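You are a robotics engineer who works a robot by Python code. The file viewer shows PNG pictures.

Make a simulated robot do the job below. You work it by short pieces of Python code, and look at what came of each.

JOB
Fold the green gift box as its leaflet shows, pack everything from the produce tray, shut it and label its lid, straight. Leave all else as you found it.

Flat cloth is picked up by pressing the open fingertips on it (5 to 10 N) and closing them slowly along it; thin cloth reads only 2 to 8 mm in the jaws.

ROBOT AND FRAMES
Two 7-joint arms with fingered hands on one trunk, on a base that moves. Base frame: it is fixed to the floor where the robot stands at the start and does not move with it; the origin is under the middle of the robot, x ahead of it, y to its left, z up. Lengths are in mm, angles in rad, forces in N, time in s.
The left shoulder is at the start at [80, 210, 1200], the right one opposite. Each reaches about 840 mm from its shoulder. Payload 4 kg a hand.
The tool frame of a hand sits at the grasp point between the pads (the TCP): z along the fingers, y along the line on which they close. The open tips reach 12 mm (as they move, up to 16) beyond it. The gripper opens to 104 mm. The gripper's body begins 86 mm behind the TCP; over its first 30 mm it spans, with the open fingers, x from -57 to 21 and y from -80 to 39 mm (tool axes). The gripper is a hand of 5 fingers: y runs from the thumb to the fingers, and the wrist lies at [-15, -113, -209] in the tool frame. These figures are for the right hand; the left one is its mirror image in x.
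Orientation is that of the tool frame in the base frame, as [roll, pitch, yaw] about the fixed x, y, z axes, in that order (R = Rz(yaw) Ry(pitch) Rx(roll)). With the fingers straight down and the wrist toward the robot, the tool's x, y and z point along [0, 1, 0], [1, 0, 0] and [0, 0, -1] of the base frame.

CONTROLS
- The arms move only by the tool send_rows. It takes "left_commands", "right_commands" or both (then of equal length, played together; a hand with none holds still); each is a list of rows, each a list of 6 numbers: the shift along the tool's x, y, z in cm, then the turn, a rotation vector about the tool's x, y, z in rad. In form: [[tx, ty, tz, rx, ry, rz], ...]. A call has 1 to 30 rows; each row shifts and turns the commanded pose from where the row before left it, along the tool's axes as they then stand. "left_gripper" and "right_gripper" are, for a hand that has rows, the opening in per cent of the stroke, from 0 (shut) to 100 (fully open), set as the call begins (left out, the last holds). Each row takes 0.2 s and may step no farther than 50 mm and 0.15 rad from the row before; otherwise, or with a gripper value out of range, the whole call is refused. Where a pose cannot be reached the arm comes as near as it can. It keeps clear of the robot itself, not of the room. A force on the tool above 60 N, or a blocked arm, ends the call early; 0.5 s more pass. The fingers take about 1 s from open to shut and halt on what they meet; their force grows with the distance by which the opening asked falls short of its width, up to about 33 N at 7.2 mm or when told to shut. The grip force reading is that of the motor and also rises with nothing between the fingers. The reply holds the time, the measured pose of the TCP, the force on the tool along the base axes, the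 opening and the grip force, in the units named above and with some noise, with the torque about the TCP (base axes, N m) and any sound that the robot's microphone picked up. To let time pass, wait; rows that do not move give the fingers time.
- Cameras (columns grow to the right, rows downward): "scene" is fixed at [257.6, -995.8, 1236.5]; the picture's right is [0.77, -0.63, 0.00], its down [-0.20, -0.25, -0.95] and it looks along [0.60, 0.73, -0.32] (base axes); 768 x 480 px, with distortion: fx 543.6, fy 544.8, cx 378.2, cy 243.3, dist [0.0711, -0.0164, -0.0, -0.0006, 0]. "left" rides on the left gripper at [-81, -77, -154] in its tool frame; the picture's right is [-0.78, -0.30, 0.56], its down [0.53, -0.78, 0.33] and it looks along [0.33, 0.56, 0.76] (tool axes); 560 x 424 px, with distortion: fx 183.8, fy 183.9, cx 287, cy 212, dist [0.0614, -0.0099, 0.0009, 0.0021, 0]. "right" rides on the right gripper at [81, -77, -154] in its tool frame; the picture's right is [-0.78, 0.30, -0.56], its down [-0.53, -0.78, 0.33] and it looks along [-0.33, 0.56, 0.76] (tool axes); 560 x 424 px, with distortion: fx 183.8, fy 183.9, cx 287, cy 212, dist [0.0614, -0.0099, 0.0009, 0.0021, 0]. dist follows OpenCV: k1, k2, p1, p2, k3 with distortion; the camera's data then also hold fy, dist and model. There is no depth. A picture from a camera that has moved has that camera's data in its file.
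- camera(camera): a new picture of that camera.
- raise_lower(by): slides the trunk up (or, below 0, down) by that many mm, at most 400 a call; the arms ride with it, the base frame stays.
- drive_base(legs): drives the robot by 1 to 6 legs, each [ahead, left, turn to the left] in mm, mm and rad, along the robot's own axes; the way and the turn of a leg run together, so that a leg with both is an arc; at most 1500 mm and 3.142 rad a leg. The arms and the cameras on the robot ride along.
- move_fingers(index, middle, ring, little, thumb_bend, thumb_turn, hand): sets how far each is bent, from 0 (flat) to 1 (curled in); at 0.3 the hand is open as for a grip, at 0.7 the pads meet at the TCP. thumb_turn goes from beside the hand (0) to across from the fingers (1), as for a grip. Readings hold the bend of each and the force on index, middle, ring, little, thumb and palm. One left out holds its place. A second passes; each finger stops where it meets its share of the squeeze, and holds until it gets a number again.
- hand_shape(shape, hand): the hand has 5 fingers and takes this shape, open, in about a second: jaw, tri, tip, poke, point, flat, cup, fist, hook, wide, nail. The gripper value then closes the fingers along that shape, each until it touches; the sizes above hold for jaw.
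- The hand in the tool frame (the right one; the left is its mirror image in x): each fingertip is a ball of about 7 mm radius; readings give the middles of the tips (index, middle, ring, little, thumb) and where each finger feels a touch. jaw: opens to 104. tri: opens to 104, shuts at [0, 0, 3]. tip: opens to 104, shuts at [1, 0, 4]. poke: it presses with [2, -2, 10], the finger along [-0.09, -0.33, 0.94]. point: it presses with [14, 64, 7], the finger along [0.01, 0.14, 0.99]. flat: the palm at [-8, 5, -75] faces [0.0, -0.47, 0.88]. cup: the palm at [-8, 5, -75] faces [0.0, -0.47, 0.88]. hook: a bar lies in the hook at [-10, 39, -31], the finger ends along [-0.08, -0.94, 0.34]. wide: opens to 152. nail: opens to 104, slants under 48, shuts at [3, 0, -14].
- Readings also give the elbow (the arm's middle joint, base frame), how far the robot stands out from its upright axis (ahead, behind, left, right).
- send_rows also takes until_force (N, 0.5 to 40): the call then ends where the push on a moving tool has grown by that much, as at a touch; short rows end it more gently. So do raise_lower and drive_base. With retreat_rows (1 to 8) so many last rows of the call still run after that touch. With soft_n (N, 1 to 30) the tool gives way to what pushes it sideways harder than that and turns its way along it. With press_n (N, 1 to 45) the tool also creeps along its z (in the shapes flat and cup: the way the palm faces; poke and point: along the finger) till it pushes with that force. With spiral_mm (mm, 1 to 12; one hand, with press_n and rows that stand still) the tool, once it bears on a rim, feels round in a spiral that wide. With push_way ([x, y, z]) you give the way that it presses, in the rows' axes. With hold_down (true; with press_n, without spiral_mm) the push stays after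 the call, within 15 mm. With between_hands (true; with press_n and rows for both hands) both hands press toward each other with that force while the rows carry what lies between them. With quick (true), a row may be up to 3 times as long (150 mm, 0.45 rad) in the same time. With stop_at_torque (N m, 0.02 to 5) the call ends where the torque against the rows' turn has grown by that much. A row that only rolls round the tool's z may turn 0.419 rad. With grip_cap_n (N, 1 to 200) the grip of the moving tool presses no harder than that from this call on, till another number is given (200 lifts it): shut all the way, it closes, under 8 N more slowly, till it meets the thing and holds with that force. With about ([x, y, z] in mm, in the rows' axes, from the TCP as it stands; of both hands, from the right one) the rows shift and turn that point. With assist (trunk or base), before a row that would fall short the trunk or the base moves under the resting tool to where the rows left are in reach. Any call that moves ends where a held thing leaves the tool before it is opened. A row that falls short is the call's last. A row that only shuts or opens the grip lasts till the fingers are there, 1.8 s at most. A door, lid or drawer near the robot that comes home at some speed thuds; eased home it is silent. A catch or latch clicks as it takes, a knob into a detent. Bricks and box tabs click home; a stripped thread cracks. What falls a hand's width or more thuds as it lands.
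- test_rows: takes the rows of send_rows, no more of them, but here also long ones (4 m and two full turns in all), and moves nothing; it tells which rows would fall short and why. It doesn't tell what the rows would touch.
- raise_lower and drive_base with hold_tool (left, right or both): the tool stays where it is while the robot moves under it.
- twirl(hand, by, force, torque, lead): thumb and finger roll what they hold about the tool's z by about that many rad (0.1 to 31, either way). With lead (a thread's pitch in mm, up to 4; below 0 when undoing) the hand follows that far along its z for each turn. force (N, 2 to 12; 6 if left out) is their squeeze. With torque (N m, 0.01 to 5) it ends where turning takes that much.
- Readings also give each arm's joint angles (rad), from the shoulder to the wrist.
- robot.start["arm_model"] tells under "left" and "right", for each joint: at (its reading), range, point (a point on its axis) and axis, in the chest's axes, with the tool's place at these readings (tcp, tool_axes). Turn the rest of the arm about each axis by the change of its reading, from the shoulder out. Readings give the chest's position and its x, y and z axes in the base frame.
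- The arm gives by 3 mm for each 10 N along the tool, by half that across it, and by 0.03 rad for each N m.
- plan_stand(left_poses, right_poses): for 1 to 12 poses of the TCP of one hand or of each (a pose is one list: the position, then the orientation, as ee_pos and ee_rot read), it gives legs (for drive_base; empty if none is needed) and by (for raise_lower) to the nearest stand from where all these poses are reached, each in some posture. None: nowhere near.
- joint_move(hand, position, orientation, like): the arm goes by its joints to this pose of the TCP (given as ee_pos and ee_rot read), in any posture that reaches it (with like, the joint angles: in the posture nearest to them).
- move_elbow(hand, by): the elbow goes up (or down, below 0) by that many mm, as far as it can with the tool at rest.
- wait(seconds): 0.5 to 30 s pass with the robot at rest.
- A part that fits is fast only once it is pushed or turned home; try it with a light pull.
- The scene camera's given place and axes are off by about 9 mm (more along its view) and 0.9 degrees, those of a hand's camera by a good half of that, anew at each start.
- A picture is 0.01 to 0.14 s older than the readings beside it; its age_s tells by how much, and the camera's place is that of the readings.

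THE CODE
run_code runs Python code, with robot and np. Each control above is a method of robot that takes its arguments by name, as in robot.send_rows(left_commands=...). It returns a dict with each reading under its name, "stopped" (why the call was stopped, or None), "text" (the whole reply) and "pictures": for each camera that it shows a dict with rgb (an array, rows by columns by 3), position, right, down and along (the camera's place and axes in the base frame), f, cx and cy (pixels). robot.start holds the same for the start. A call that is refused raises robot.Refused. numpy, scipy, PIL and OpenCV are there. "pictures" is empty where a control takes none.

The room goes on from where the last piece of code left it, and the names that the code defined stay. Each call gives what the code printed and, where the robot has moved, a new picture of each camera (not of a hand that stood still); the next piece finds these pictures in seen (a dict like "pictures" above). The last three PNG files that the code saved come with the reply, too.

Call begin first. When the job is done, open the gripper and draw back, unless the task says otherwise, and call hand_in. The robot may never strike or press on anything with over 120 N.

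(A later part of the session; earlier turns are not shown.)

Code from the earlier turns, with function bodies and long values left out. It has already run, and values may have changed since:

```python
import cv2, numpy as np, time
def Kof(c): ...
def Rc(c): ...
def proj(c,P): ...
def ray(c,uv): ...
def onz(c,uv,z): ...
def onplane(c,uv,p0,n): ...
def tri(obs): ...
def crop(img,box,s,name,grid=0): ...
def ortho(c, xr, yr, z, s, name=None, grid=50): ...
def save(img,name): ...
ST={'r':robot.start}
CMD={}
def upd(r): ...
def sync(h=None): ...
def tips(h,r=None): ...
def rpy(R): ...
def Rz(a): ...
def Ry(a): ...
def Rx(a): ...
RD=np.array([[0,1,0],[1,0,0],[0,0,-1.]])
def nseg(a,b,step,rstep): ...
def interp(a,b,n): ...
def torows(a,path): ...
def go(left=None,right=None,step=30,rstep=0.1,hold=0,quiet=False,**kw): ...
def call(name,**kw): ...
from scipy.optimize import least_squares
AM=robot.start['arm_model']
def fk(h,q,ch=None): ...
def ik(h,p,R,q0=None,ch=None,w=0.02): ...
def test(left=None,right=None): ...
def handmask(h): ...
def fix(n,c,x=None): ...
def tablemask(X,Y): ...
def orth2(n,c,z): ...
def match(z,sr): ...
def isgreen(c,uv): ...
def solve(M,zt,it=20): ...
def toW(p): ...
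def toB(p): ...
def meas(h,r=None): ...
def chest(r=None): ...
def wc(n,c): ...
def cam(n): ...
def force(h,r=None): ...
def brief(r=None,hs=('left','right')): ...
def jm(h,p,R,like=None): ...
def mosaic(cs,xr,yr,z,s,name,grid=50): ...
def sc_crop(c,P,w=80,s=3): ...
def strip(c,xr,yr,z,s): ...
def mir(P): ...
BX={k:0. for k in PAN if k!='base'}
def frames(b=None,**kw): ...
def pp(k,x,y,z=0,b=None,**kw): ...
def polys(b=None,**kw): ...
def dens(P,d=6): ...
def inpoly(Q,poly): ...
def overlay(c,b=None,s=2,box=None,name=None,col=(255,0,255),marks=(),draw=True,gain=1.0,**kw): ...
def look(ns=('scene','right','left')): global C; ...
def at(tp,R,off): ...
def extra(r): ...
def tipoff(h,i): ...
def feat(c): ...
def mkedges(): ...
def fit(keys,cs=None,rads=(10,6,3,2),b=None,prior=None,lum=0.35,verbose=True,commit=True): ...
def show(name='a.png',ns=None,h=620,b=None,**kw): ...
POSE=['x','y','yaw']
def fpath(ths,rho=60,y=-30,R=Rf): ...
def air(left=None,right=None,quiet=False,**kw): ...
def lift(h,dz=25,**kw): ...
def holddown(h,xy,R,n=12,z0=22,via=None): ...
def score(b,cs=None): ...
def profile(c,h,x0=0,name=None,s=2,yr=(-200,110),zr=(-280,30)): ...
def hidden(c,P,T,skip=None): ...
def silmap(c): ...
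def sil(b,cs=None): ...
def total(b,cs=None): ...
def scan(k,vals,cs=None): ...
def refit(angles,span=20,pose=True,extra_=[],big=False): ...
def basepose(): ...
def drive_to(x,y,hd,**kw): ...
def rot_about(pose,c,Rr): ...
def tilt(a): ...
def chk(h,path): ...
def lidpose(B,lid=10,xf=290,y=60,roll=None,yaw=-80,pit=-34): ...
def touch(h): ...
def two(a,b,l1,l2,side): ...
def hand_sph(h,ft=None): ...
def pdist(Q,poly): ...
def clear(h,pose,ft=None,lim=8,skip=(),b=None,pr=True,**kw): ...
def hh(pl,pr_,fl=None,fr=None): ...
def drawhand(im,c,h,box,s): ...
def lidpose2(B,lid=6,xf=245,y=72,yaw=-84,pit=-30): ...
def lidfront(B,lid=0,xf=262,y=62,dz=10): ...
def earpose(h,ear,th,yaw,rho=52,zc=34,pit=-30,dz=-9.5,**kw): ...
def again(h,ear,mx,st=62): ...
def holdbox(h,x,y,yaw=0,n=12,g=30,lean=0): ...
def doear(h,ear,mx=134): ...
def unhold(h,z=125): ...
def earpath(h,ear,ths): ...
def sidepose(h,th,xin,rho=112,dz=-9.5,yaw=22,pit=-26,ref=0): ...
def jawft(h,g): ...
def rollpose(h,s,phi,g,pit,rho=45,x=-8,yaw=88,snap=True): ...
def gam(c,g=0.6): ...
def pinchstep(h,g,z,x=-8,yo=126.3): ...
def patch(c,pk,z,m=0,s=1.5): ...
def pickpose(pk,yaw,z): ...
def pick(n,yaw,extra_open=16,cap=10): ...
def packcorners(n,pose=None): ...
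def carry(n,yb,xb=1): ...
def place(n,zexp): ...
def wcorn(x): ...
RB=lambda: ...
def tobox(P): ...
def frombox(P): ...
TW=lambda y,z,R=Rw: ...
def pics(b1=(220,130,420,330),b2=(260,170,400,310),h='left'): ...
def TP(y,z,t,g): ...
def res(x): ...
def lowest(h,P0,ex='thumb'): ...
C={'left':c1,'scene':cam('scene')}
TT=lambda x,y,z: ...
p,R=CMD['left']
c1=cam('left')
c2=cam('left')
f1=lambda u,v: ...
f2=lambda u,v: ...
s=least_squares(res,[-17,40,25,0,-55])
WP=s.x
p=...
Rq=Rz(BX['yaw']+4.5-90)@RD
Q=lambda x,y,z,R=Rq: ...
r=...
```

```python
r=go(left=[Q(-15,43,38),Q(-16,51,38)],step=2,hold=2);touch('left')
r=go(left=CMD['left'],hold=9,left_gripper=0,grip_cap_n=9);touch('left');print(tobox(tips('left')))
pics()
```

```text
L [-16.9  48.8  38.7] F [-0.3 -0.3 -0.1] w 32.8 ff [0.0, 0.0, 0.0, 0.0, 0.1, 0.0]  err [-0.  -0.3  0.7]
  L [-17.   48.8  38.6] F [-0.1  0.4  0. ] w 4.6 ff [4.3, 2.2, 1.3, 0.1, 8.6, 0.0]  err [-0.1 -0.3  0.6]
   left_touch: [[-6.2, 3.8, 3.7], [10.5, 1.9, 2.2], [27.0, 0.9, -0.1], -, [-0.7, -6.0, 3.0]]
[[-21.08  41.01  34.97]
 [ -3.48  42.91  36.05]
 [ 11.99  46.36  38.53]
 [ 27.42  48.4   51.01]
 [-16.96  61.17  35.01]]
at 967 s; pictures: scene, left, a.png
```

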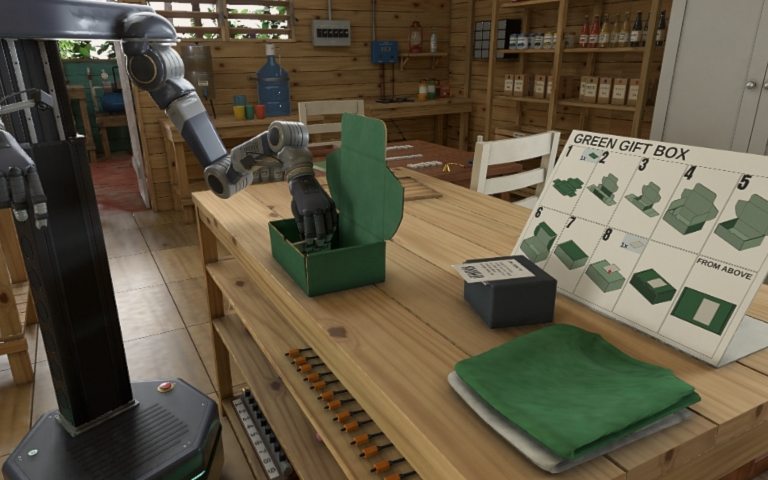

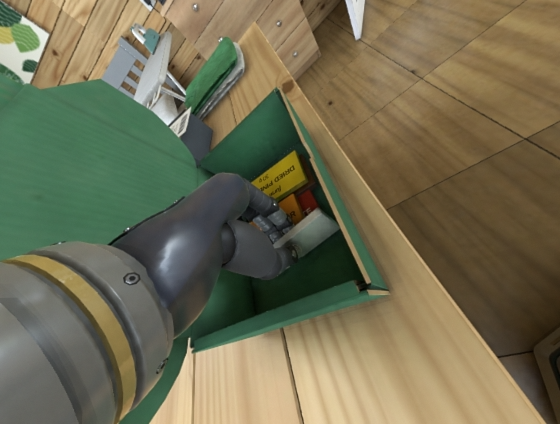

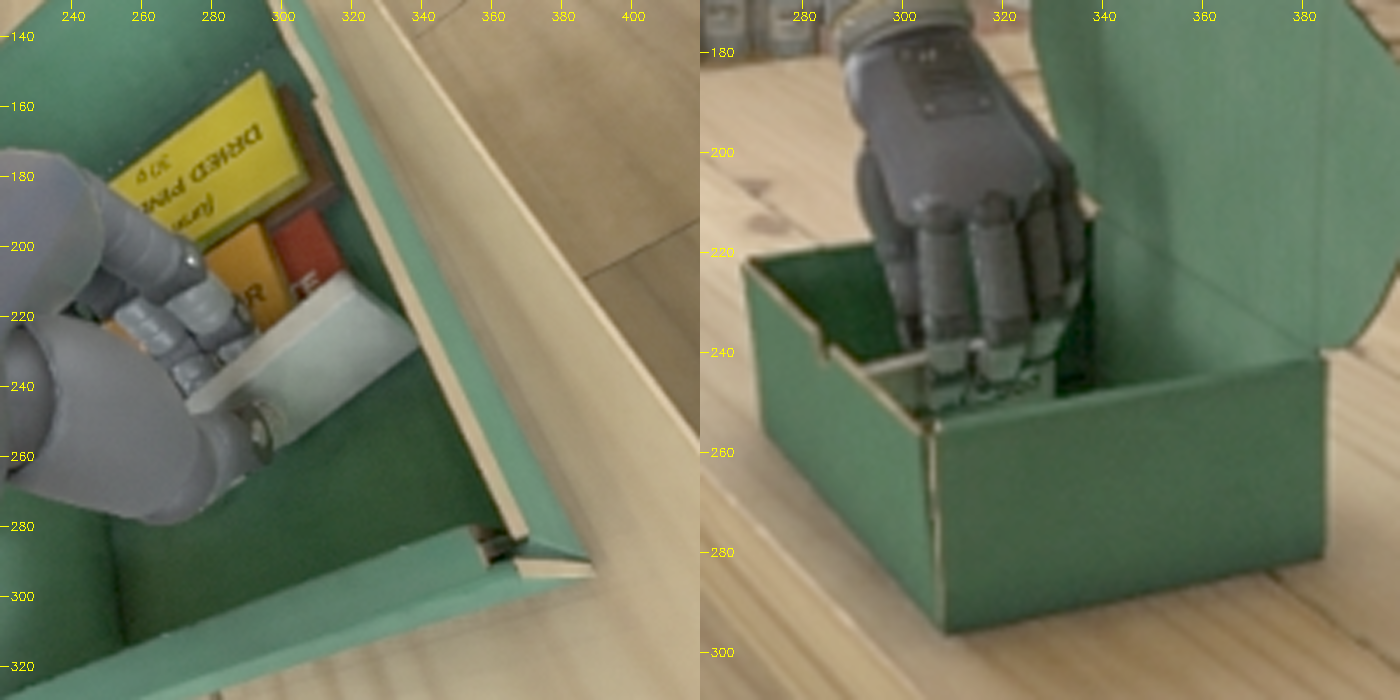

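```python
Rl=Rx(-40)@Rz(BX['yaw']+4-4.5-90)@RD
edge=np.array([0,-5.5,35.5])  # lower outer edge of pack in tool frame
L_=lambda y,z: at(frombox([4,y,z]),Rl,edge)
for g in (6,35): clear('left',L_(2,23),jawft('left',g),lim=12,skip=('base','table'))
print(tobox(L_(2,23)[0]+jawft('left',35)@Rl.T))
test(left=[Q(-10,52,75),L_(2,45),L_(2,23)])
r=go(left=[Q(-16,52,50),Q(-8,45,80)],step=6,hold=1);touch('left')
r=go(left=[L_(2,42)],step=6,rstep=0.06,hold=3);touch('left')
pics(b1=(200,130,420,350))
```

```text
[ 3. 19. 54.] {} sL:palm 9; sL:thumb 9; pL:thumb 4; pL:palm 9; iL:thumb 4; iL:palm 10
   [ 3. 19. 54.] {} sL:thumb 6; sL:palm 9; pL:thumb 1; pL:palm 9; iL:thumb 1; iL:palm 10
[[-2.47 -0.86 67.13]
 [14.52 -1.65 67.25]
 [31.    0.71 70.33]
 [46.03  7.97 80.78]
 [ 4.36 38.86 35.16]]
TEST every row is in reach
left fingertips at the last pose, as now bent (base frame): [[809.0, -101.0, 875.0], [827.0, -103.0, 876.0], [843.0, -103.0, 877.0], [860.0, -98.0, 886.0], [818.0, -86.0, 863.0]]
  L [-9.9 42.2 78.8] F [-0.2  0.4 -0.7] w 4.2 ff [5.3, 2.2, 1.2, 0.0, 8.6, 0.1]  err [-0.9 -0.9 -1.2]
   left_touch: [[-6.5, 5.0, 4.0], [10.3, 2.6, 2.7], [25.9, 0.8, 0.5], -, [0.7, -4.3, 3.0]]
  L [ 2.2 16.  72.2] F [ 0.1 -0.2 -0.7] w 4.0 ff [5.2, 2.1, 1.3, 0.0, 9.0, 0.0]  err [-0.4 -2.6 -0.5]
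   left_touch: [[-7.7, 3.3, 5.0], [9.9, 2.5, 2.4], [26.2, 0.9, 0.0], -, [1.0, -6.3, 3.7]]
at 972 s; pictures: scene, left, a.png
```

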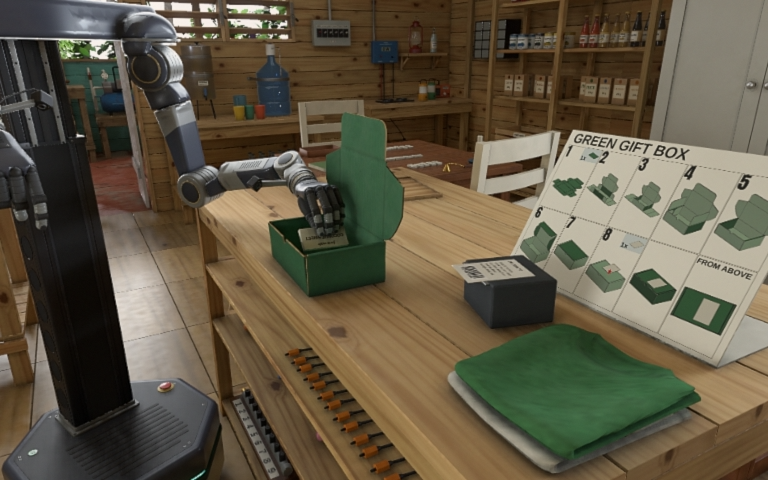

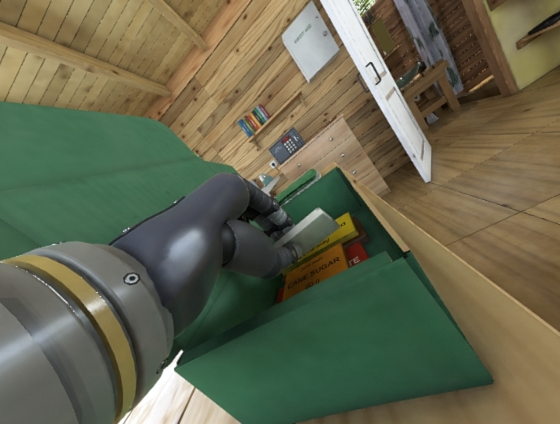

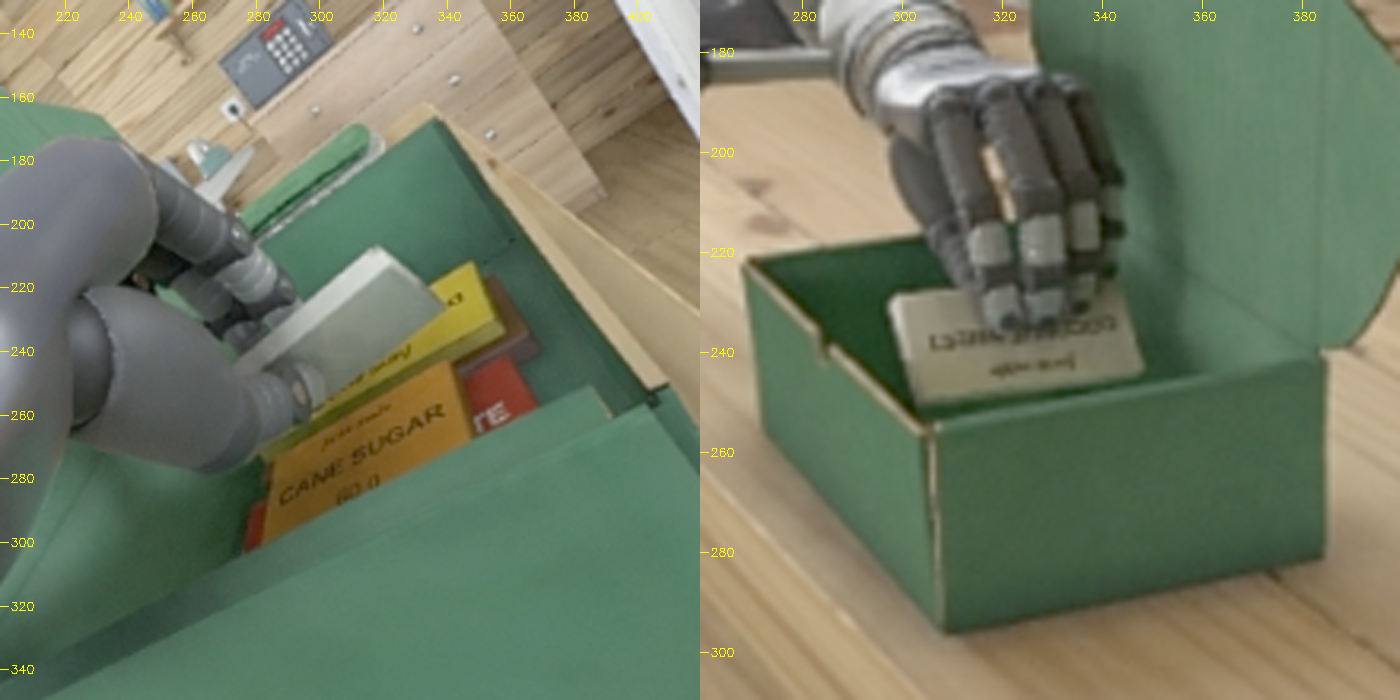

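```python
print(toW(ST['r']['left_elbow']))
r=go(left=L_(-1,20),step=2,until_force=1.5);touch('left')
p,R=meas('left');print(tobox(p+R@edge),toW(ST['r']['left_elbow']))
for g in (14,24,34):
    go(left=CMD['left'],hold=2,left_gripper=g,quiet=True)
brief(hs=('left',));touch('left')
p,R=CMD['left']
go(left=[(p+[0,10,0.5],R),(p+[0,16,3],R)],step=2,hold=2);touch('left')
pics(b1=(200,130,420,350))
```

```text
[-152.39  478.37   89.2 ]
   >> STOP:stopped in row 12 (left hand): the force on the tool changed by as much as was asked; the commanded pose now l
  L [ 1.1 16.1 53.6] F [-0.6 -0.   0.3] w 4.3 ff [5.0, 2.6, 1.6, 0.0, 9.0, 0.0]  err [0. 0. 0.]
   left_touch: [[-7.3, 4.0, 4.2], [10.5, 2.6, 2.8], [26.6, 0.6, 0.7], -, [0.5, -5.8, 3.1]]
[ 2.5  -0.57 22.9 ] [-153.72  481.26   88.8 ]
  L [ 1.1 16.1 53.8] F [-0.1 -0.  -0.4] w 35.6 ff [0.0, 0.0, 0.1, 0.0, 0.3, 0.0]  err [0.  0.  0.2]
  L [ 2.6 30.1 58. ] F [-0.  -1.8  0.1] w 35.0 ff [0.0, 0.0, 0.0, 0.1, 1.4, 0.0]  err [ 1.5 -2.   1.4]
   left_touch: [-, -, -, -, [-2.9, -45.5, -69.4]]
at 982 s; pictures: scene, left, a.png
```

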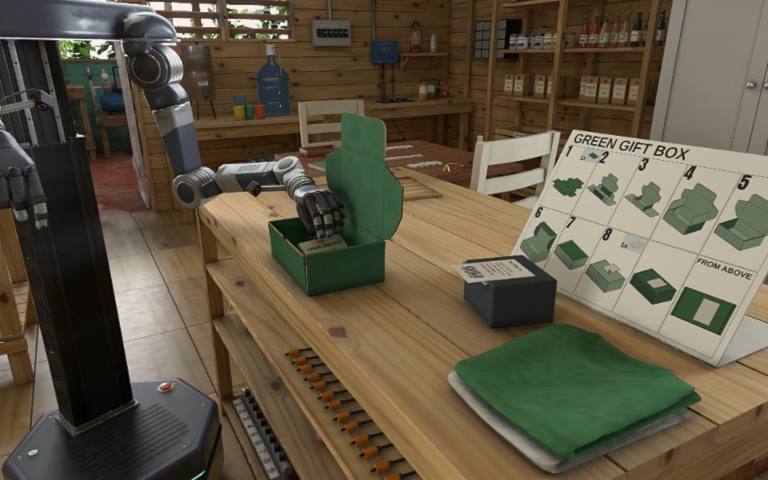

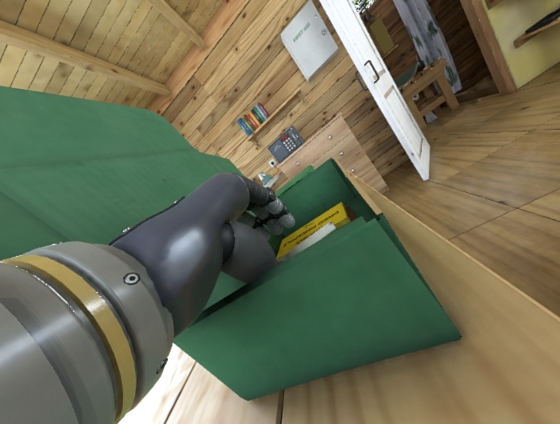

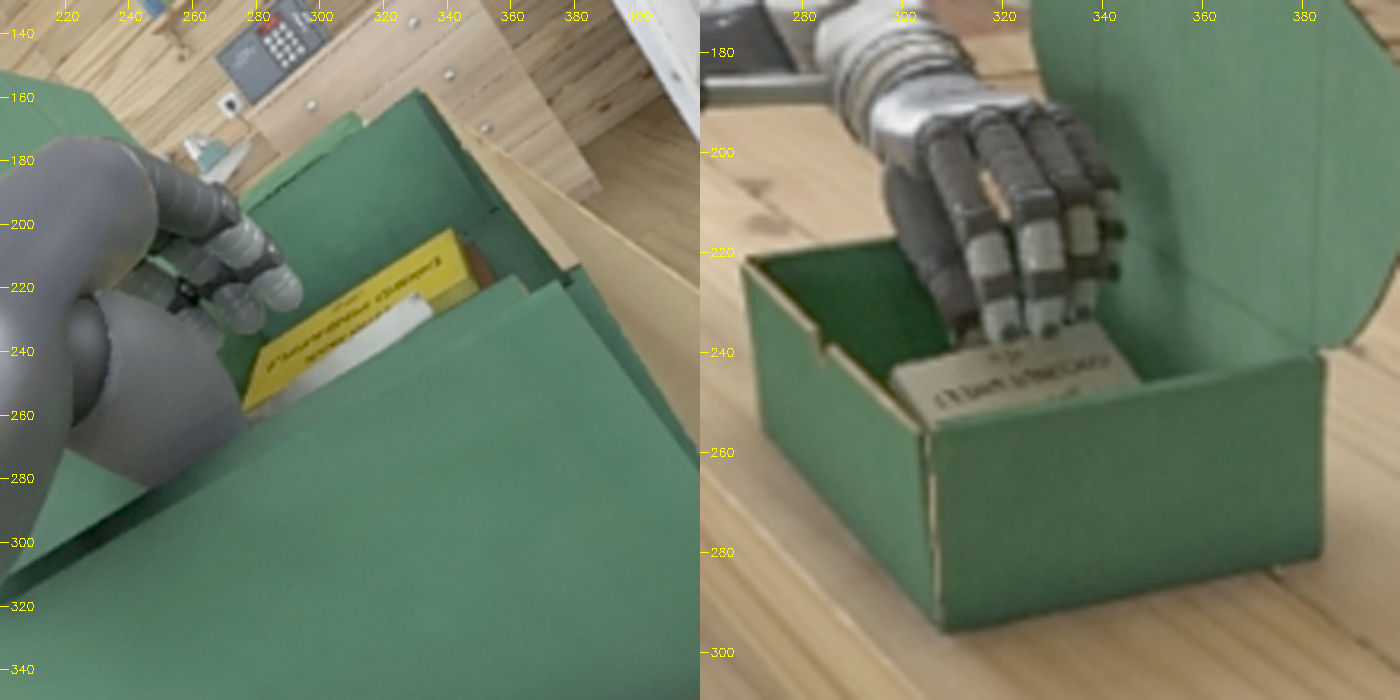

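```python
t0=tips('left')[4];off=tipoff('left',4);print(tobox(t0))
Ru=Rx(-14)@Rz(-90)@RD
go(left=[at(t0,Ru,off)],step=4,rstep=0.05,hold=1);touch('left')
Ru=Rx(0)@Rz(-90)@RD
go(left=[at(t0+[0,8,0],Ru,off)],step=2,rstep=0.05,hold=1,left_gripper=55);touch('left');print(tobox(tips('left')))
p,R=CMD['left']
go(left=[(p+[0,0,30],R),(np.array([-22,-10,118.]),Rz(-90)@RD)],step=10,hold=3)
pics(b1=(240,160,440,360))
```

```text
[ 3.6  50.19 39.23]
  L [ 3.3 20.9 48.1] F [-0.7  0.7 -0.1] w 35.3 ff [0.0, 0.0, 0.1, 0.1, 0.1, 0.1]  err [ 0.3 -2.8 -0.1]
  L [ 3.4 28.2 45. ] F [ 0.2 -0.1  3.2] w 56.1 ff [2.3, 1.0, 0.0, 0.0, 0.0, 0.0]  err [ 0.4 -2.   3. ]
   left_touch: [[-9.7, 37.8, 10.7], [6.4, 35.4, 12.5], -, -, -]
[[-1.16 -6.18 40.53]
 [16.43 -5.61 41.8 ]
 [31.12 -5.14 45.46]
 [47.48 -6.76 57.63]
 [ 4.14 68.04 41.74]]
  L [-21.5 -13.6 119.5] F [-0.3  0.   0.3] w 57.7 ff [0.0, 0.0, 0.0, 0.0, 0.1, 0.1]  err [ 0.5 -3.6  1.5]
at 989 s; pictures: scene, left, a.png
```

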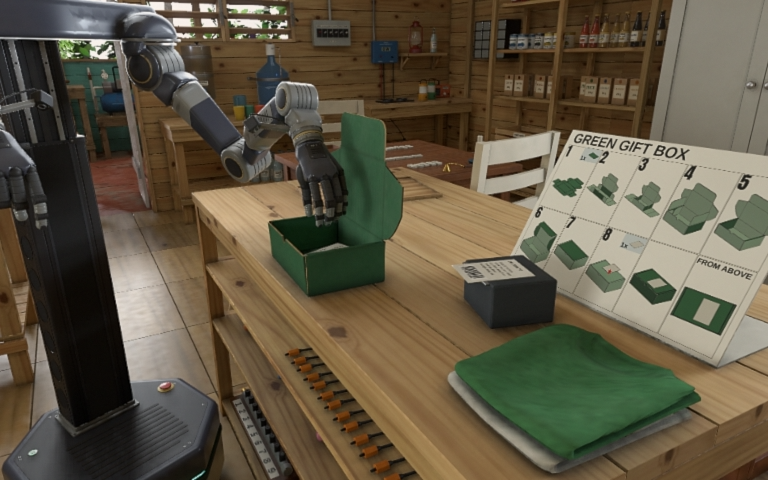

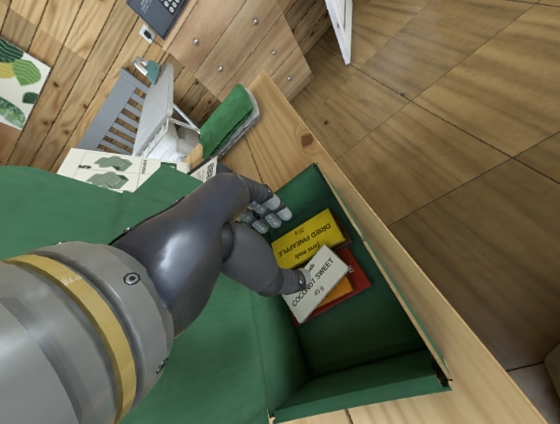

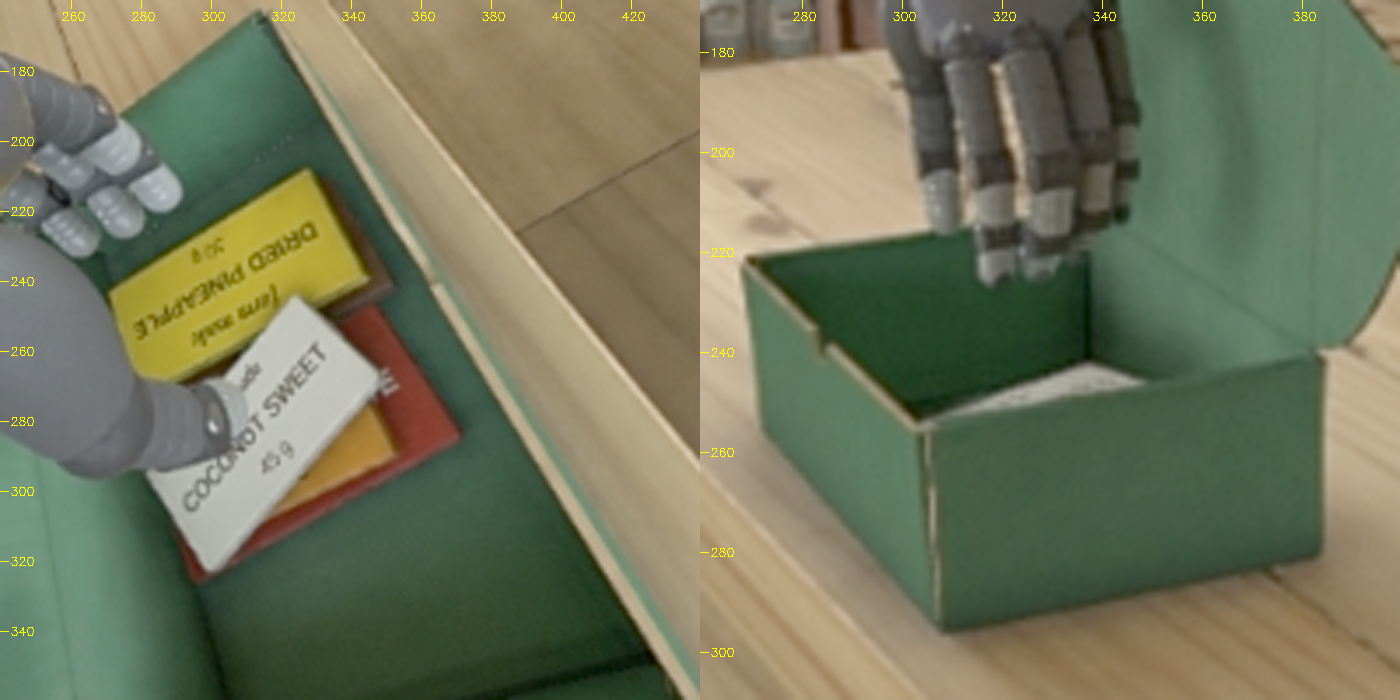

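```python
b=basepose();Rb=Rz(b[2])
tl=(np.r_[b[:2],0]+Rb@[400,215,180],Rb@RD)
test(left=[(np.array([-40,40,165.]),Rz(-85)@RD),tl])
air(left=[(np.array([-40,40,165.]),Rz(-85)@RD),tl],left_gripper=30,grip_cap_n=200)
call('hand_shape',hand='right',shape='jaw');go(right=CMD['right'],right_gripper=20,hold=3,quiet=True)
print(ST['r']['stands out'],toW(ST['r']['left_elbow']),toW(ST['r']['right_elbow']))
drive_to(-590,-5,0)
look();show()
```

```text
TEST every row is in reach
left fingertips at the last pose, as now bent (base frame): [[772.0, 78.0, 995.0], [787.0, 82.0, 996.0], [803.0, 84.0, 1000.0], [819.0, 85.0, 1012.0], [763.0, 151.0, 997.0]]
  L [-87.1 213.6 180.3] F [-0.  -0.9 -0.7] w 29.8 ff [0.0, 0.1, 0.0, 0.0, 0.1, 0.0]  err [0.6 1.1 0.3]
[471.0, 270.0, 403.0, 424.0] [-66.48 464.73 127.5 ] [-704.92  199.7   133.9 ]
base [-592.6    -5.53    0.94]
  L [-194.1  216.7  180.4] F [0.1 0.3 0.1] w 29.8 ff [0.0, 0.0, 0.1, 0.0, 0.0, 0.1]  err [0. 0. 0.]
  R [-173.6 -223.9  168.7] F [-0.1  0.2 -0.5] w 19.9 ff [0.0, 0.1, 0.0, 0.0, 0.0, 0.1]  err [0. 0. 0.]
at 1002 s; pictures: scene, right, left, a.png
```

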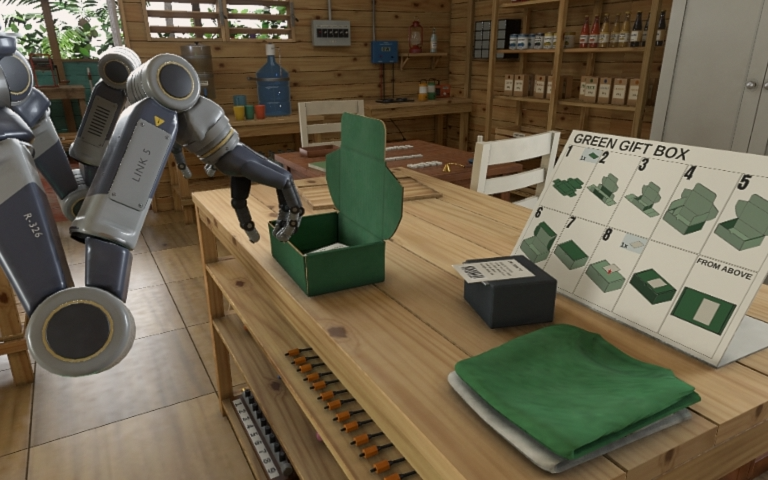

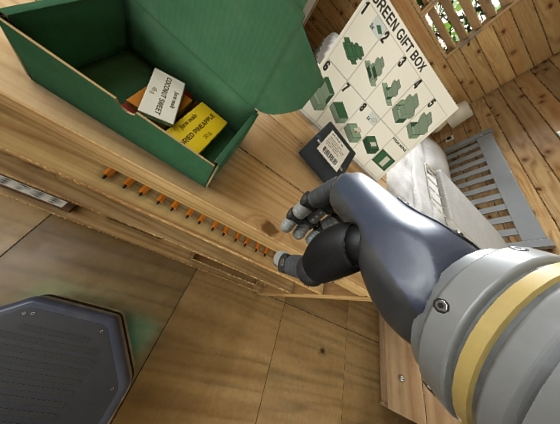

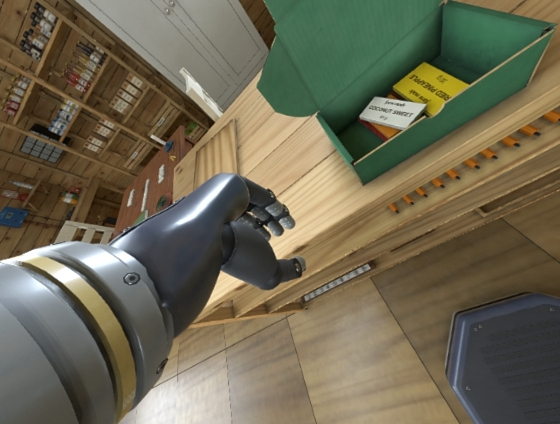

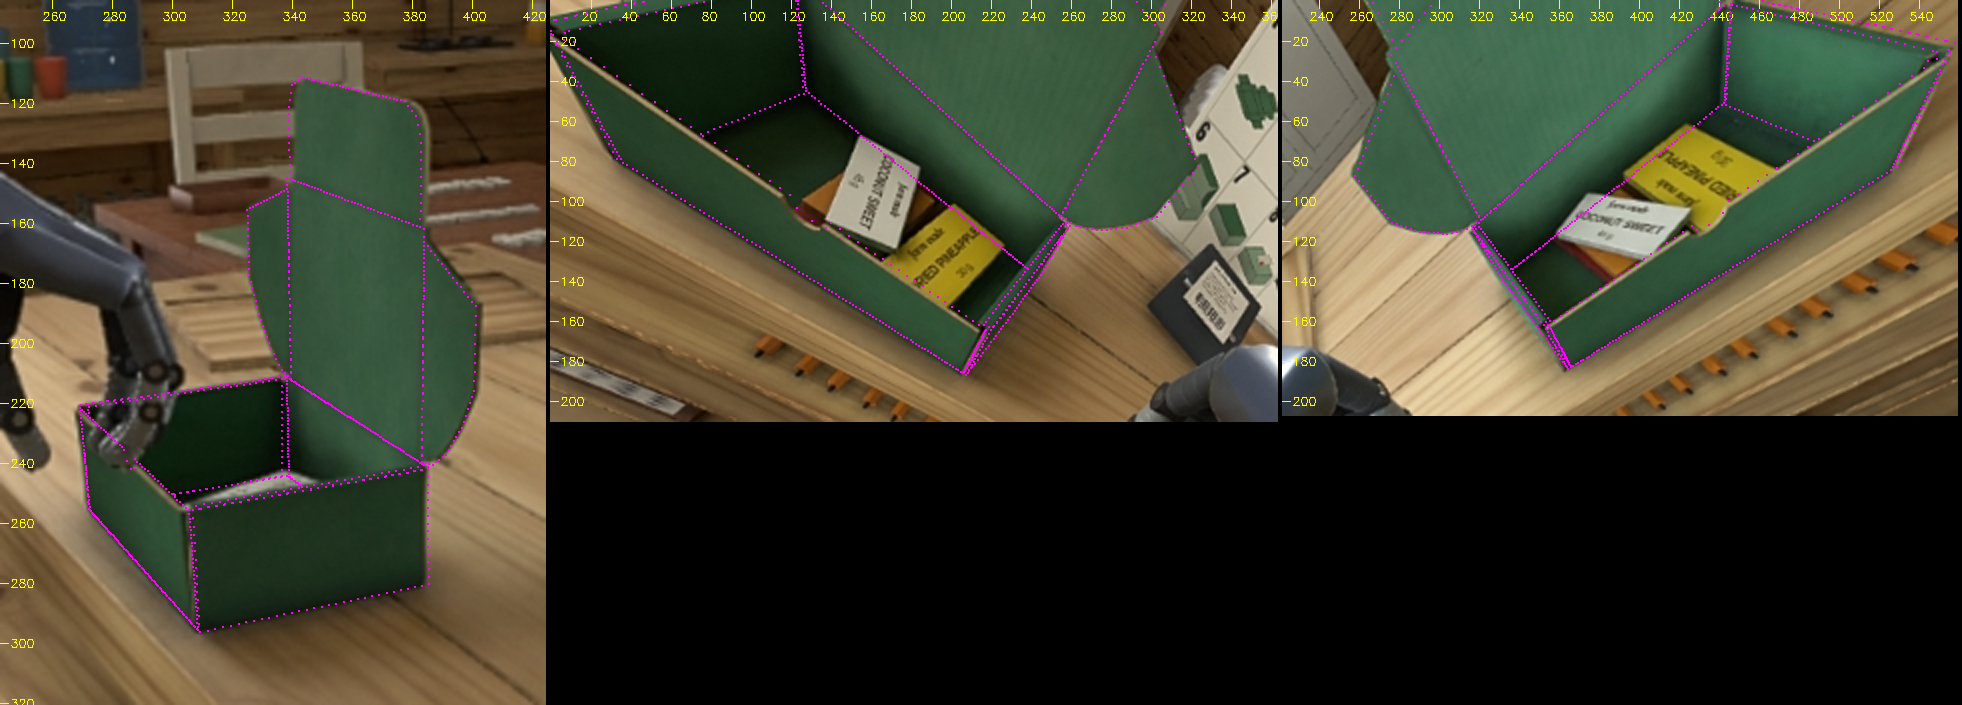

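```python
fit(POSE+['B','lid','wL','wR','F'],rads=(5,3,2),prior={'B':2,'F':2})
call('hand_shape',hand='left',shape='point');call('wait',seconds=.5);print(ST['r']['left_fingertips'])
def wingpose(h,th,yaw=-84,pit=-45,rho=48,xf=208,dz=-9.5,lid=None):
    sy=1 if h=='left' else -1;k='wL' if sy>0 else 'wR'
    P=pp(k,xf,sy*(107.5+rho),dz,**{k:th,'lid':BX['lid'] if lid is None else lid})
    return at(P,Rz(BX['yaw']+sy*yaw)@Ry(pit)@RD,tipoff(h,0))
def lidtilt(th): return np.interp(th,[0,35,60,90,130],[0,10,7,2,-3])+BX['lid']
for yaw,pit in((-84,-45),(-90,-45),(-75,-50)):
  print(yaw,pit)
  for th in(-15,0,35,60,90,110,130,140):
    P=wingpose('left',th,yaw,pit,lid=lidtilt(th));clear('left',P,lim=10,wL=max(th,0),lid=lidtilt(th))
pa=[wingpose('left',th,lid=lidtilt(th)) for th in(-15,0,35,60,90,110,130)]
chk('left',pa);test(left=[(pa[0][0]+[-150,150,40],pa[0][1]),(pa[0][0]+[0,80,30],pa[0][1])]+pa)
```

```text
fit x=-2.2(0.2) y=0.3(0.1) yaw=-0.8(0.1) B=87.8(0.6) lid=-0.4(0.8) wL=3.3(1.0) wR=0.9(0.8) F=90.0(0.2) inl 1054 / 1425
[[-13.6, 62.6, 0.5], [9.8, -8.6, -56.8], [24.8, -9.7, -62.9], [36.5, -10.4, -66.7], [-18.0, 30.9, -26.7]]
-84 -45
   [114. 196.  87.] {'wL': 0, 'lid': 0} wL:index 10
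   [102. 200.  88.] {'wL': 0, 'lid': 0} wL:index -2; wL:index_tip 0
   [ 64. 198.  85.] {'wL': 35, 'lid': 10} wL:index_tip 0; wL:index 6
   [ 49. 185.  85.] {'wL': 60, 'lid': 7} wL:index_tip -0; wL:index 8
   [ 42. 163.  89.] {'wL': 90, 'lid': 2} wL:index_tip 0; wL:index 9
   [ 44. 146.  91.] {'wL': 110, 'lid': -1} wL:index_tip -0; wL:index 9
   [ 51. 129.  92.] {'wL': 130, 'lid': -3} wL:index_tip -0; wL:index 8
   [ 56. 122.  91.] {'wL': 140, 'lid': -3} lid:ring 9; wL:index_tip 0; wL:index 7; wL:ring 9
-90 -45
   [118. 195.  87.] {'wL': 0, 'lid': 0} 
   [106. 199.  88.] {'wL': 0, 'lid': 0} wL:index -0; wL:index_tip 0
   [ 68. 196.  85.] {'wL': 35, 'lid': 10} wL:index_tip 0; wL:index 6
   [ 54. 184.  85.] {'wL': 60, 'lid': 7} wL:index_tip -0; wL:index 9
   [ 47. 161.  89.] {'wL': 90, 'lid': 2} wL:index_tip -0; wL:index 9
   [ 48. 144.  91.] {'wL': 110, 'lid': -1} wL:index_tip -0; wL:index 9
   [ 56. 128.  92.] {'wL': 130, 'lid': -3} wL:index_tip -0; wL:index 7
   [ 61. 121.  91.] {'wL': 140, 'lid': -3} lid:ring 5; lid:middle 7; wL:index_tip 0; wL:ring 5; wL:index 6
-75 -50
   [107. 193.  83.] {'wL': 0, 'lid': 0} wL:index 6
   [ 95. 197.  84.] {'wL': 0, 'lid': 0} wL:index -4; wL:index_tip 0
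   [ 57. 195.  81.] {'wL': 35, 'lid': 10} wL:index_tip 0; wL:index 4
   [ 43. 182.  81.] {'wL': 60, 'lid': 7} wL:index_tip -0; wL:index 8
   [ 36. 160.  85.] {'wL': 90, 'lid': 2} wL:index_tip 0; wL:index 10
   [ 37. 143.  87.] {'wL': 110, 'lid': -1} wL:index_tip -0; wL:index 10
   [ 45. 126.  88.] {'wL': 130, 'lid': -3} wL:index_tip -0; wL:index 9
   [ 50. 119.  88.] {'wL': 140, 'lid': -3} wL:index_tip 0; wL:index 8
tcp [114. 196.  87.] cam [ 18. 351. 141.] wrist [ 17. 396. 189.] elbow [-257.  296.  260.] q [ 0.3  1.2  0.   0.   1.3 -1.5 -2. ] ERR 42 0.25
tcp [102. 200.  88.] cam [  6. 356. 142.] wrist [ 14. 403. 187.] elbow [-259.  299.  259.] q [ 0.3  1.2  0.   0.   1.3 -1.6 -2. ] ERR 38 0.23
tcp [ 64. 198.  85.] cam [-32. 353. 139.] wrist [  6. 410. 174.] elbow [-263.  303.  253.] q [ 0.4  1.2 -0.   0.   1.3 -1.7 -2. ] ERR 24 0.14
tcp [ 49. 185.  85.] cam [-47. 340. 139.] wrist [  7. 403. 168.] elbow [-263.  300.  250.] q [ 0.4  1.2 -0.   0.   1.3 -1.7 -2. ] ERR 17 0.10
tcp [ 42. 163.  89.] cam [-54. 318. 143.] wrist [ 12. 385. 166.] elbow [-261.  291.  249.] q [ 0.3  1.2 -0.   0.   1.4 -1.7 -2. ] ERR 11 0.06
tcp [ 44. 146.  91.] cam [-52. 301. 145.] wrist [ 18. 369. 167.] elbow [-258.  283.  250.] q [ 0.3  1.2  0.   0.   1.4 -1.7 -2. ] ERR 9 0.05
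tcp [ 51. 129.  92.] cam [-44. 285. 146.] wrist [ 23. 353. 169.] elbow [-255.  275.  250.] q [ 0.3  1.2  0.   0.   1.4 -1.6 -1.9] ERR 10 0.06
TEST left hand would fall short: row 1, 2, 3, 4, 5, 6, 7, 8, 9 (row 1: joint 4, 6 at its end (1 is at the shoulder); short by 13.0 mm and 0.105 rad; the last pose is in reach with the trunk moved by -100.0 mm; with assist the robot looks for a place from which the rows are in reach)
left fingertips at the last pose, as now bent (base frame): [[870.0, -35.0, 956.0], [904.0, 52.0, 946.0], [920.0, 56.0, 949.0], [932.0, 57.0, 952.0], [871.0, 7.0, 952.0]]
at 1004 s; pictures: scene, left
```

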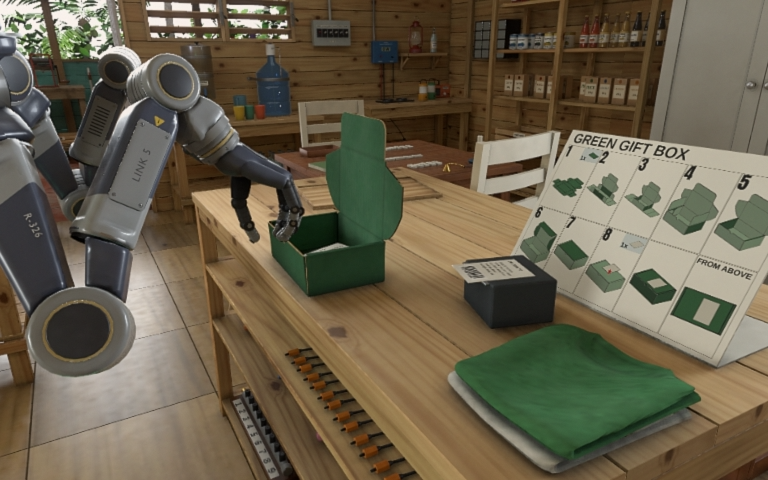

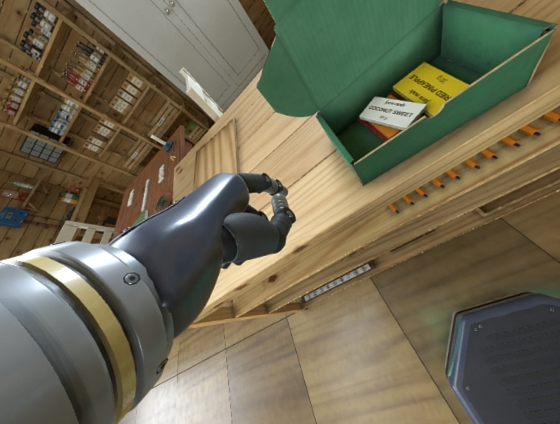

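```python
def chest_at(x,y,hd,dz=0):
    b=basepose();cp,cR=chest();Rr=Rz(hd-b[2]);return Rr@(cp-[b[0],b[1],0])+[x,y,dz],Rr@cR
def chk2(h,path,ch,q=None,pr=True):
    q=np.array(ST['r'][h+'_joint angles'] if q is None else q);lo,hi=np.array(AM[h]['range']).T;worst=0;mm=9;ez=1e9
    for p,R in path:
        q,e1,e2=ik(h,p,R,q,ch);pts=fk(h,q,ch)[2];worst=max(worst,e1+200*e2);mm=min(mm,np.minimum(q-lo,hi-q).min());ez=min(ez,pts[3][2])
        if pr: print('tcp',np.round(p),'wrist',np.round(pts[5]),'elbow',np.round(pts[3]),'q',np.round(q,1),'' if e1<2 and e2<.02 else 'ERR %.0f %.2f'%(e1,e2))
    return round(worst,1),round(mm,2),round(ez)
for bx in(-540,-500,-460):
  for yaw,pit in((-84,-45),(-78,-35)):
    ch=chest_at(bx,-5,0);pa=[wingpose('left',th,yaw,pit,lid=lidtilt(th)) for th in(-15,0,35,60,90,110,130)]
    print(bx,yaw,pit,chk2('left',[(pa[0][0]+[-150,100,40],pa[0][1])]+pa,ch,pr=False),chk2('right',[(np.array([-10,-45,125.]),Rz(20)@RD),(np.array([-10,-45,30.]),Rz(20)@RD)],ch,pr=False))
for th in(-15,0,35,60,90,110,130,140):
    P=wingpose('left',th,-78,-35,lid=lidtilt(th));clear('left',P,lim=10,wL=max(th,0),lid=lidtilt(th))
```

```text
-540 -84 -45 (np.float64(47.1), np.float64(0.01), 193) (np.float64(0.0), np.float64(0.5), 138)
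-540 -78 -35 (np.float64(8.6), np.float64(0.01), 162) (np.float64(0.0), np.float64(0.5), 138)
-500 -84 -45 (np.float64(15.7), np.float64(0.01), 161) (np.float64(0.0), np.float64(0.42), 124)
-500 -78 -35 (np.float64(0.0), np.float64(0.01), 141) (np.float64(0.0), np.float64(0.42), 124)
-460 -84 -45 (np.float64(0.0), np.float64(0.01), 143) (np.float64(0.0), np.float64(0.35), 111)
-460 -78 -35 (np.float64(0.0), np.float64(0.01), 127) (np.float64(0.0), np.float64(0.35), 111)
   [108. 204.  95.] {'wL': 0, 'lid': 0} wL:index 7
   [ 96. 208.  96.] {'wL': 0, 'lid': 0} wL:index -5; wL:index_tip 0
   [ 57. 205.  93.] {'wL': 35, 'lid': 10} wL:index_tip 0; wL:index 4
   [ 43. 193.  93.] {'wL': 60, 'lid': 7} wL:index_tip -0; wL:index 7
   [ 36. 170.  97.] {'wL': 90, 'lid': 2} wL:index_tip 0; wL:index 8
   [ 37. 153.  99.] {'wL': 110, 'lid': -1} wL:index_tip -0; wL:index 8
   [ 45. 137. 100.] {'wL': 130, 'lid': -3} wL:index_tip -0; wL:index 7
   [ 50. 130. 100.] {'wL': 140, 'lid': -3} wL:index_tip -0; wL:index 6
at 1004 s; pictures: none, as the robot has not moved
```

```python
ch=chest_at(-480,-5,0)
pa=[wingpose('left',th,-78,-35,lid=lidtilt(th)) for th in(-20,0,35,60,90,110,130)]
pre=[(np.array([-100,250,170.]),Rz(-30)@Ry(-15)@RD),(pa[0][0]+[-60,90,30],pa[0][1]),(pa[0][0]+[0,50,15],pa[0][1])]
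chk2('left',pre+pa,ch)
chk2('right',[(np.array([-60,-150,150.]),Rz(10)@RD),(np.array([-15,-45,125.]),Rz(20)@RD),(np.array([-15,-45,30.]),Rz(20)@RD)],ch)
for P in pre: clear('left',P,lim=25)
Ph=(frombox([-15,-42,33]),Rz(10)@RD)
for l,w in((0,0),(15,35),(0,135)): clear('right',Ph,jawft('right',20),lim=25,skip=('base','table'),lid=l,wL=w)
print([hh(P,Ph,fr=jawft('right',20)) for P in pa])
c=C['right']
save(crop(gam(c),(110,50,250,190),6,None,20),'a.png')
```

```text
tcp [-100.  250.  170.] wrist [-234.  345.  343.] elbow [-381.  271.   90.] q [ 1.2  0.3 -0.5  2.3  1.  -1.8 -0.6] 
tcp [ 51. 291. 125.] wrist [ 24. 503. 231.] elbow [-234.  357.  185.] q [ 0.7  0.9 -0.3  0.8  1.5 -1.9 -1.6] 
tcp [111. 251. 110.] wrist [ 84. 463. 216.] elbow [-190.  341.  218.] q [ 0.6  1.1 -0.3  0.5  1.5 -1.8 -1.7] 
tcp [111. 201.  95.] wrist [ 84. 413. 201.] elbow [-201.  319.  190.] q [ 0.5  0.9 -0.3  0.6  1.5 -1.7 -1.6] 
tcp [ 96. 208.  96.] wrist [ 69. 420. 202.] elbow [-214.  321.  178.] q [ 0.6  0.9 -0.3  0.7  1.5 -1.7 -1.6] 
tcp [ 57. 205.  93.] wrist [ 30. 417. 200.] elbow [-248.  315.  149.] q [ 0.6  0.7 -0.3  1.   1.5 -1.8 -1.5] 
tcp [ 43. 193.  93.] wrist [ 16. 405. 200.] elbow [-262.  308.  137.] q [ 0.6  0.7 -0.3  1.1  1.5 -1.8 -1.5] 
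tcp [ 36. 170.  97.] wrist [  9. 382. 203.] elbow [-270.  298.  129.] q [ 0.6  0.6 -0.3  1.2  1.5 -1.7 -1.4] 
tcp [ 37. 153.  99.] wrist [ 11. 365. 205.] elbow [-270.  292.  126.] q [ 0.6  0.6 -0.3  1.2  1.5 -1.7 -1.4] 
tcp [ 45. 137. 100.] wrist [ 18. 349. 207.] elbow [-265.  288.  128.] q [ 0.5  0.6 -0.3  1.2  1.5 -1.7 -1.4] 
tcp [ -60. -150.  150.] wrist [-169. -185.  359.] elbow [-288. -345.  134.] q [ 0.7  0.6 -1.   2.2  0.4 -1.8  0.5] 
tcp [-15. -45. 125.] wrist [-116.  -98.  334.] elbow [-229. -311.  154.] q [ 0.4  0.7 -1.1  1.9  0.4 -1.6  0.5] 
tcp [-15. -45.  30.] wrist [-116.  -98.  239.] elbow [-294. -307.  116.] q [ 0.6  0.5 -1.2  1.8  0.2 -1.4  0.5] 
   [-100.  250.  170.] {} 
   [ 51. 291. 125.] {} 
   [111. 251. 110.] {} 
   [-18. -41.  33.] {'lid': 0, 'wL': 0} F:thumb 10; pR:little 22; pR:palm 24; iR:little 22; iR:little_tip 23; iR:palm 24
   [-18. -41.  33.] {'lid': 15, 'wL': 35} F:thumb 10; pR:little 22; pR:palm 24; iR:little 22; iR:little_tip 23; iR:palm 24
   [-18. -41.  33.] {'lid': 0, 'wL': 135} F:thumb 10; pR:little 22; pR:palm 24; iR:little 22; iR:little_tip 23; iR:palm 24
[('index_tip', 'index', 186), ('index_tip', 'index', 185), ('index_tip', 'palm', 169), ('index_tip', 'palm', 154), ('index_tip', 'palm', 131), ('index_tip', 'palm', 115), ('index_tip', 'palm', 103)]
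at 1004 s; pictures: a.png
```

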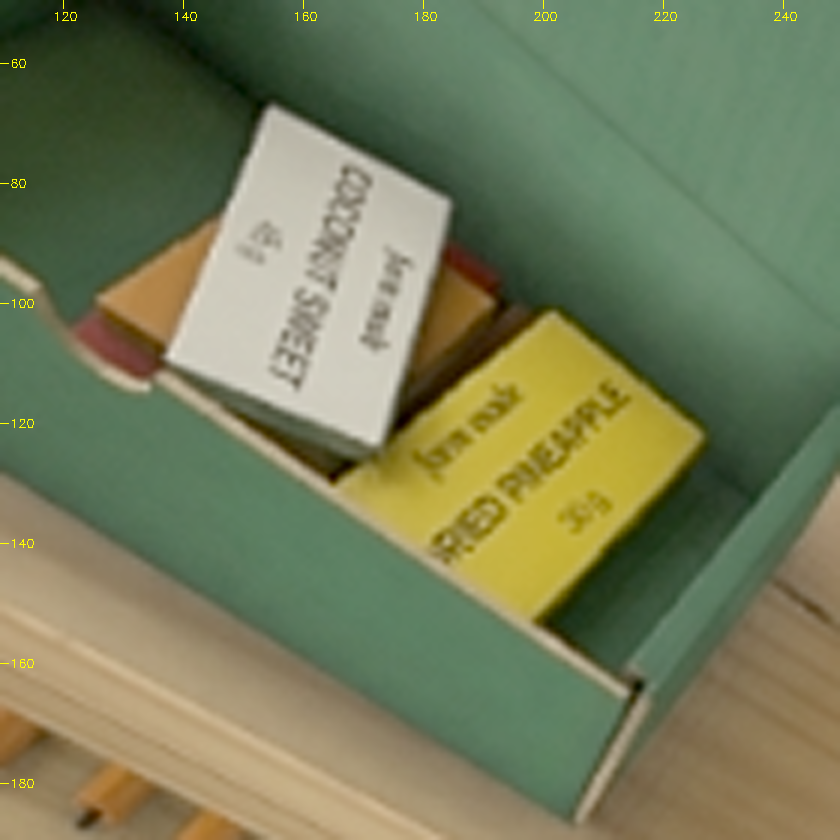

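```python
air(left=(np.array([-70,260,170.]),Rz(-35)@Ry(-20)@RD),right=(np.array([-40,-80,150.]),Rz(5)@RD),quiet=True)
drive_to(-482,-5,0,hold_tool='both')
def holdpack(h,x,y,ztop,yaw=0,n=12):
    R=Rz(BX['yaw']+yaw)@RD;c=frombox([x,y,0]);p,R0=CMD[h]
    clear(h,(c+[0,0,ztop+11],R),skip=('base','table'))
    air(**{h:[(np.r_[p[:2],max(p[2],130)],R0),(np.r_[c[:2],130],R)],h+'_gripper':20,'grip_cap_n':200},quiet=True)
    holddown(h,c[:2],R,n,z0=ztop+22,via=[(c+[0,0,ztop+45],R)]);touch(h)
holdpack('right',-5,-38,21,yaw=3)
look();fit(POSE,rads=(4,3,2));show()
```

```text
base [-482.78   -8.05   -0.09]
  L [-70.  260.3 168.5] F [-0.1  0.  -0. ] w 0.2 ff [0.0, 0.0, 0.0, 0.0, 0.0, 0.0]  err [0. 0. 0.]
  R [-38.3 -79.6 149.9] F [0.2 0.2 0.1] w 19.9 ff [0.0, 0.0, 0.1, 0.0, 0.0, 0.0]  err [0. 0. 0.]
   [ -8. -38.  32.] {} 
   >> STOP:stopped in row 4 (right hand): the force on the tool changed by as much as was asked; the commanded pose now l
  R [ -6.4 -38.7  35.4] F [-1.2  0.1 10.5] w 21.6 ff [0.9, 1.1, 0.0, 0.1, 9.4, 0.0]  err [0. 0. 0.]
   right_touch: [[10.4, 18.2, 12.3], [-7.3, 15.1, 12.2], -, -, [3.2, -22.1, 11.9]]
fit x=-2.4(0.1) y=-0.6(0.1) yaw=-0.8(0.1) inl 878 / 1170
at 1019 s; pictures: scene, right, left
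```

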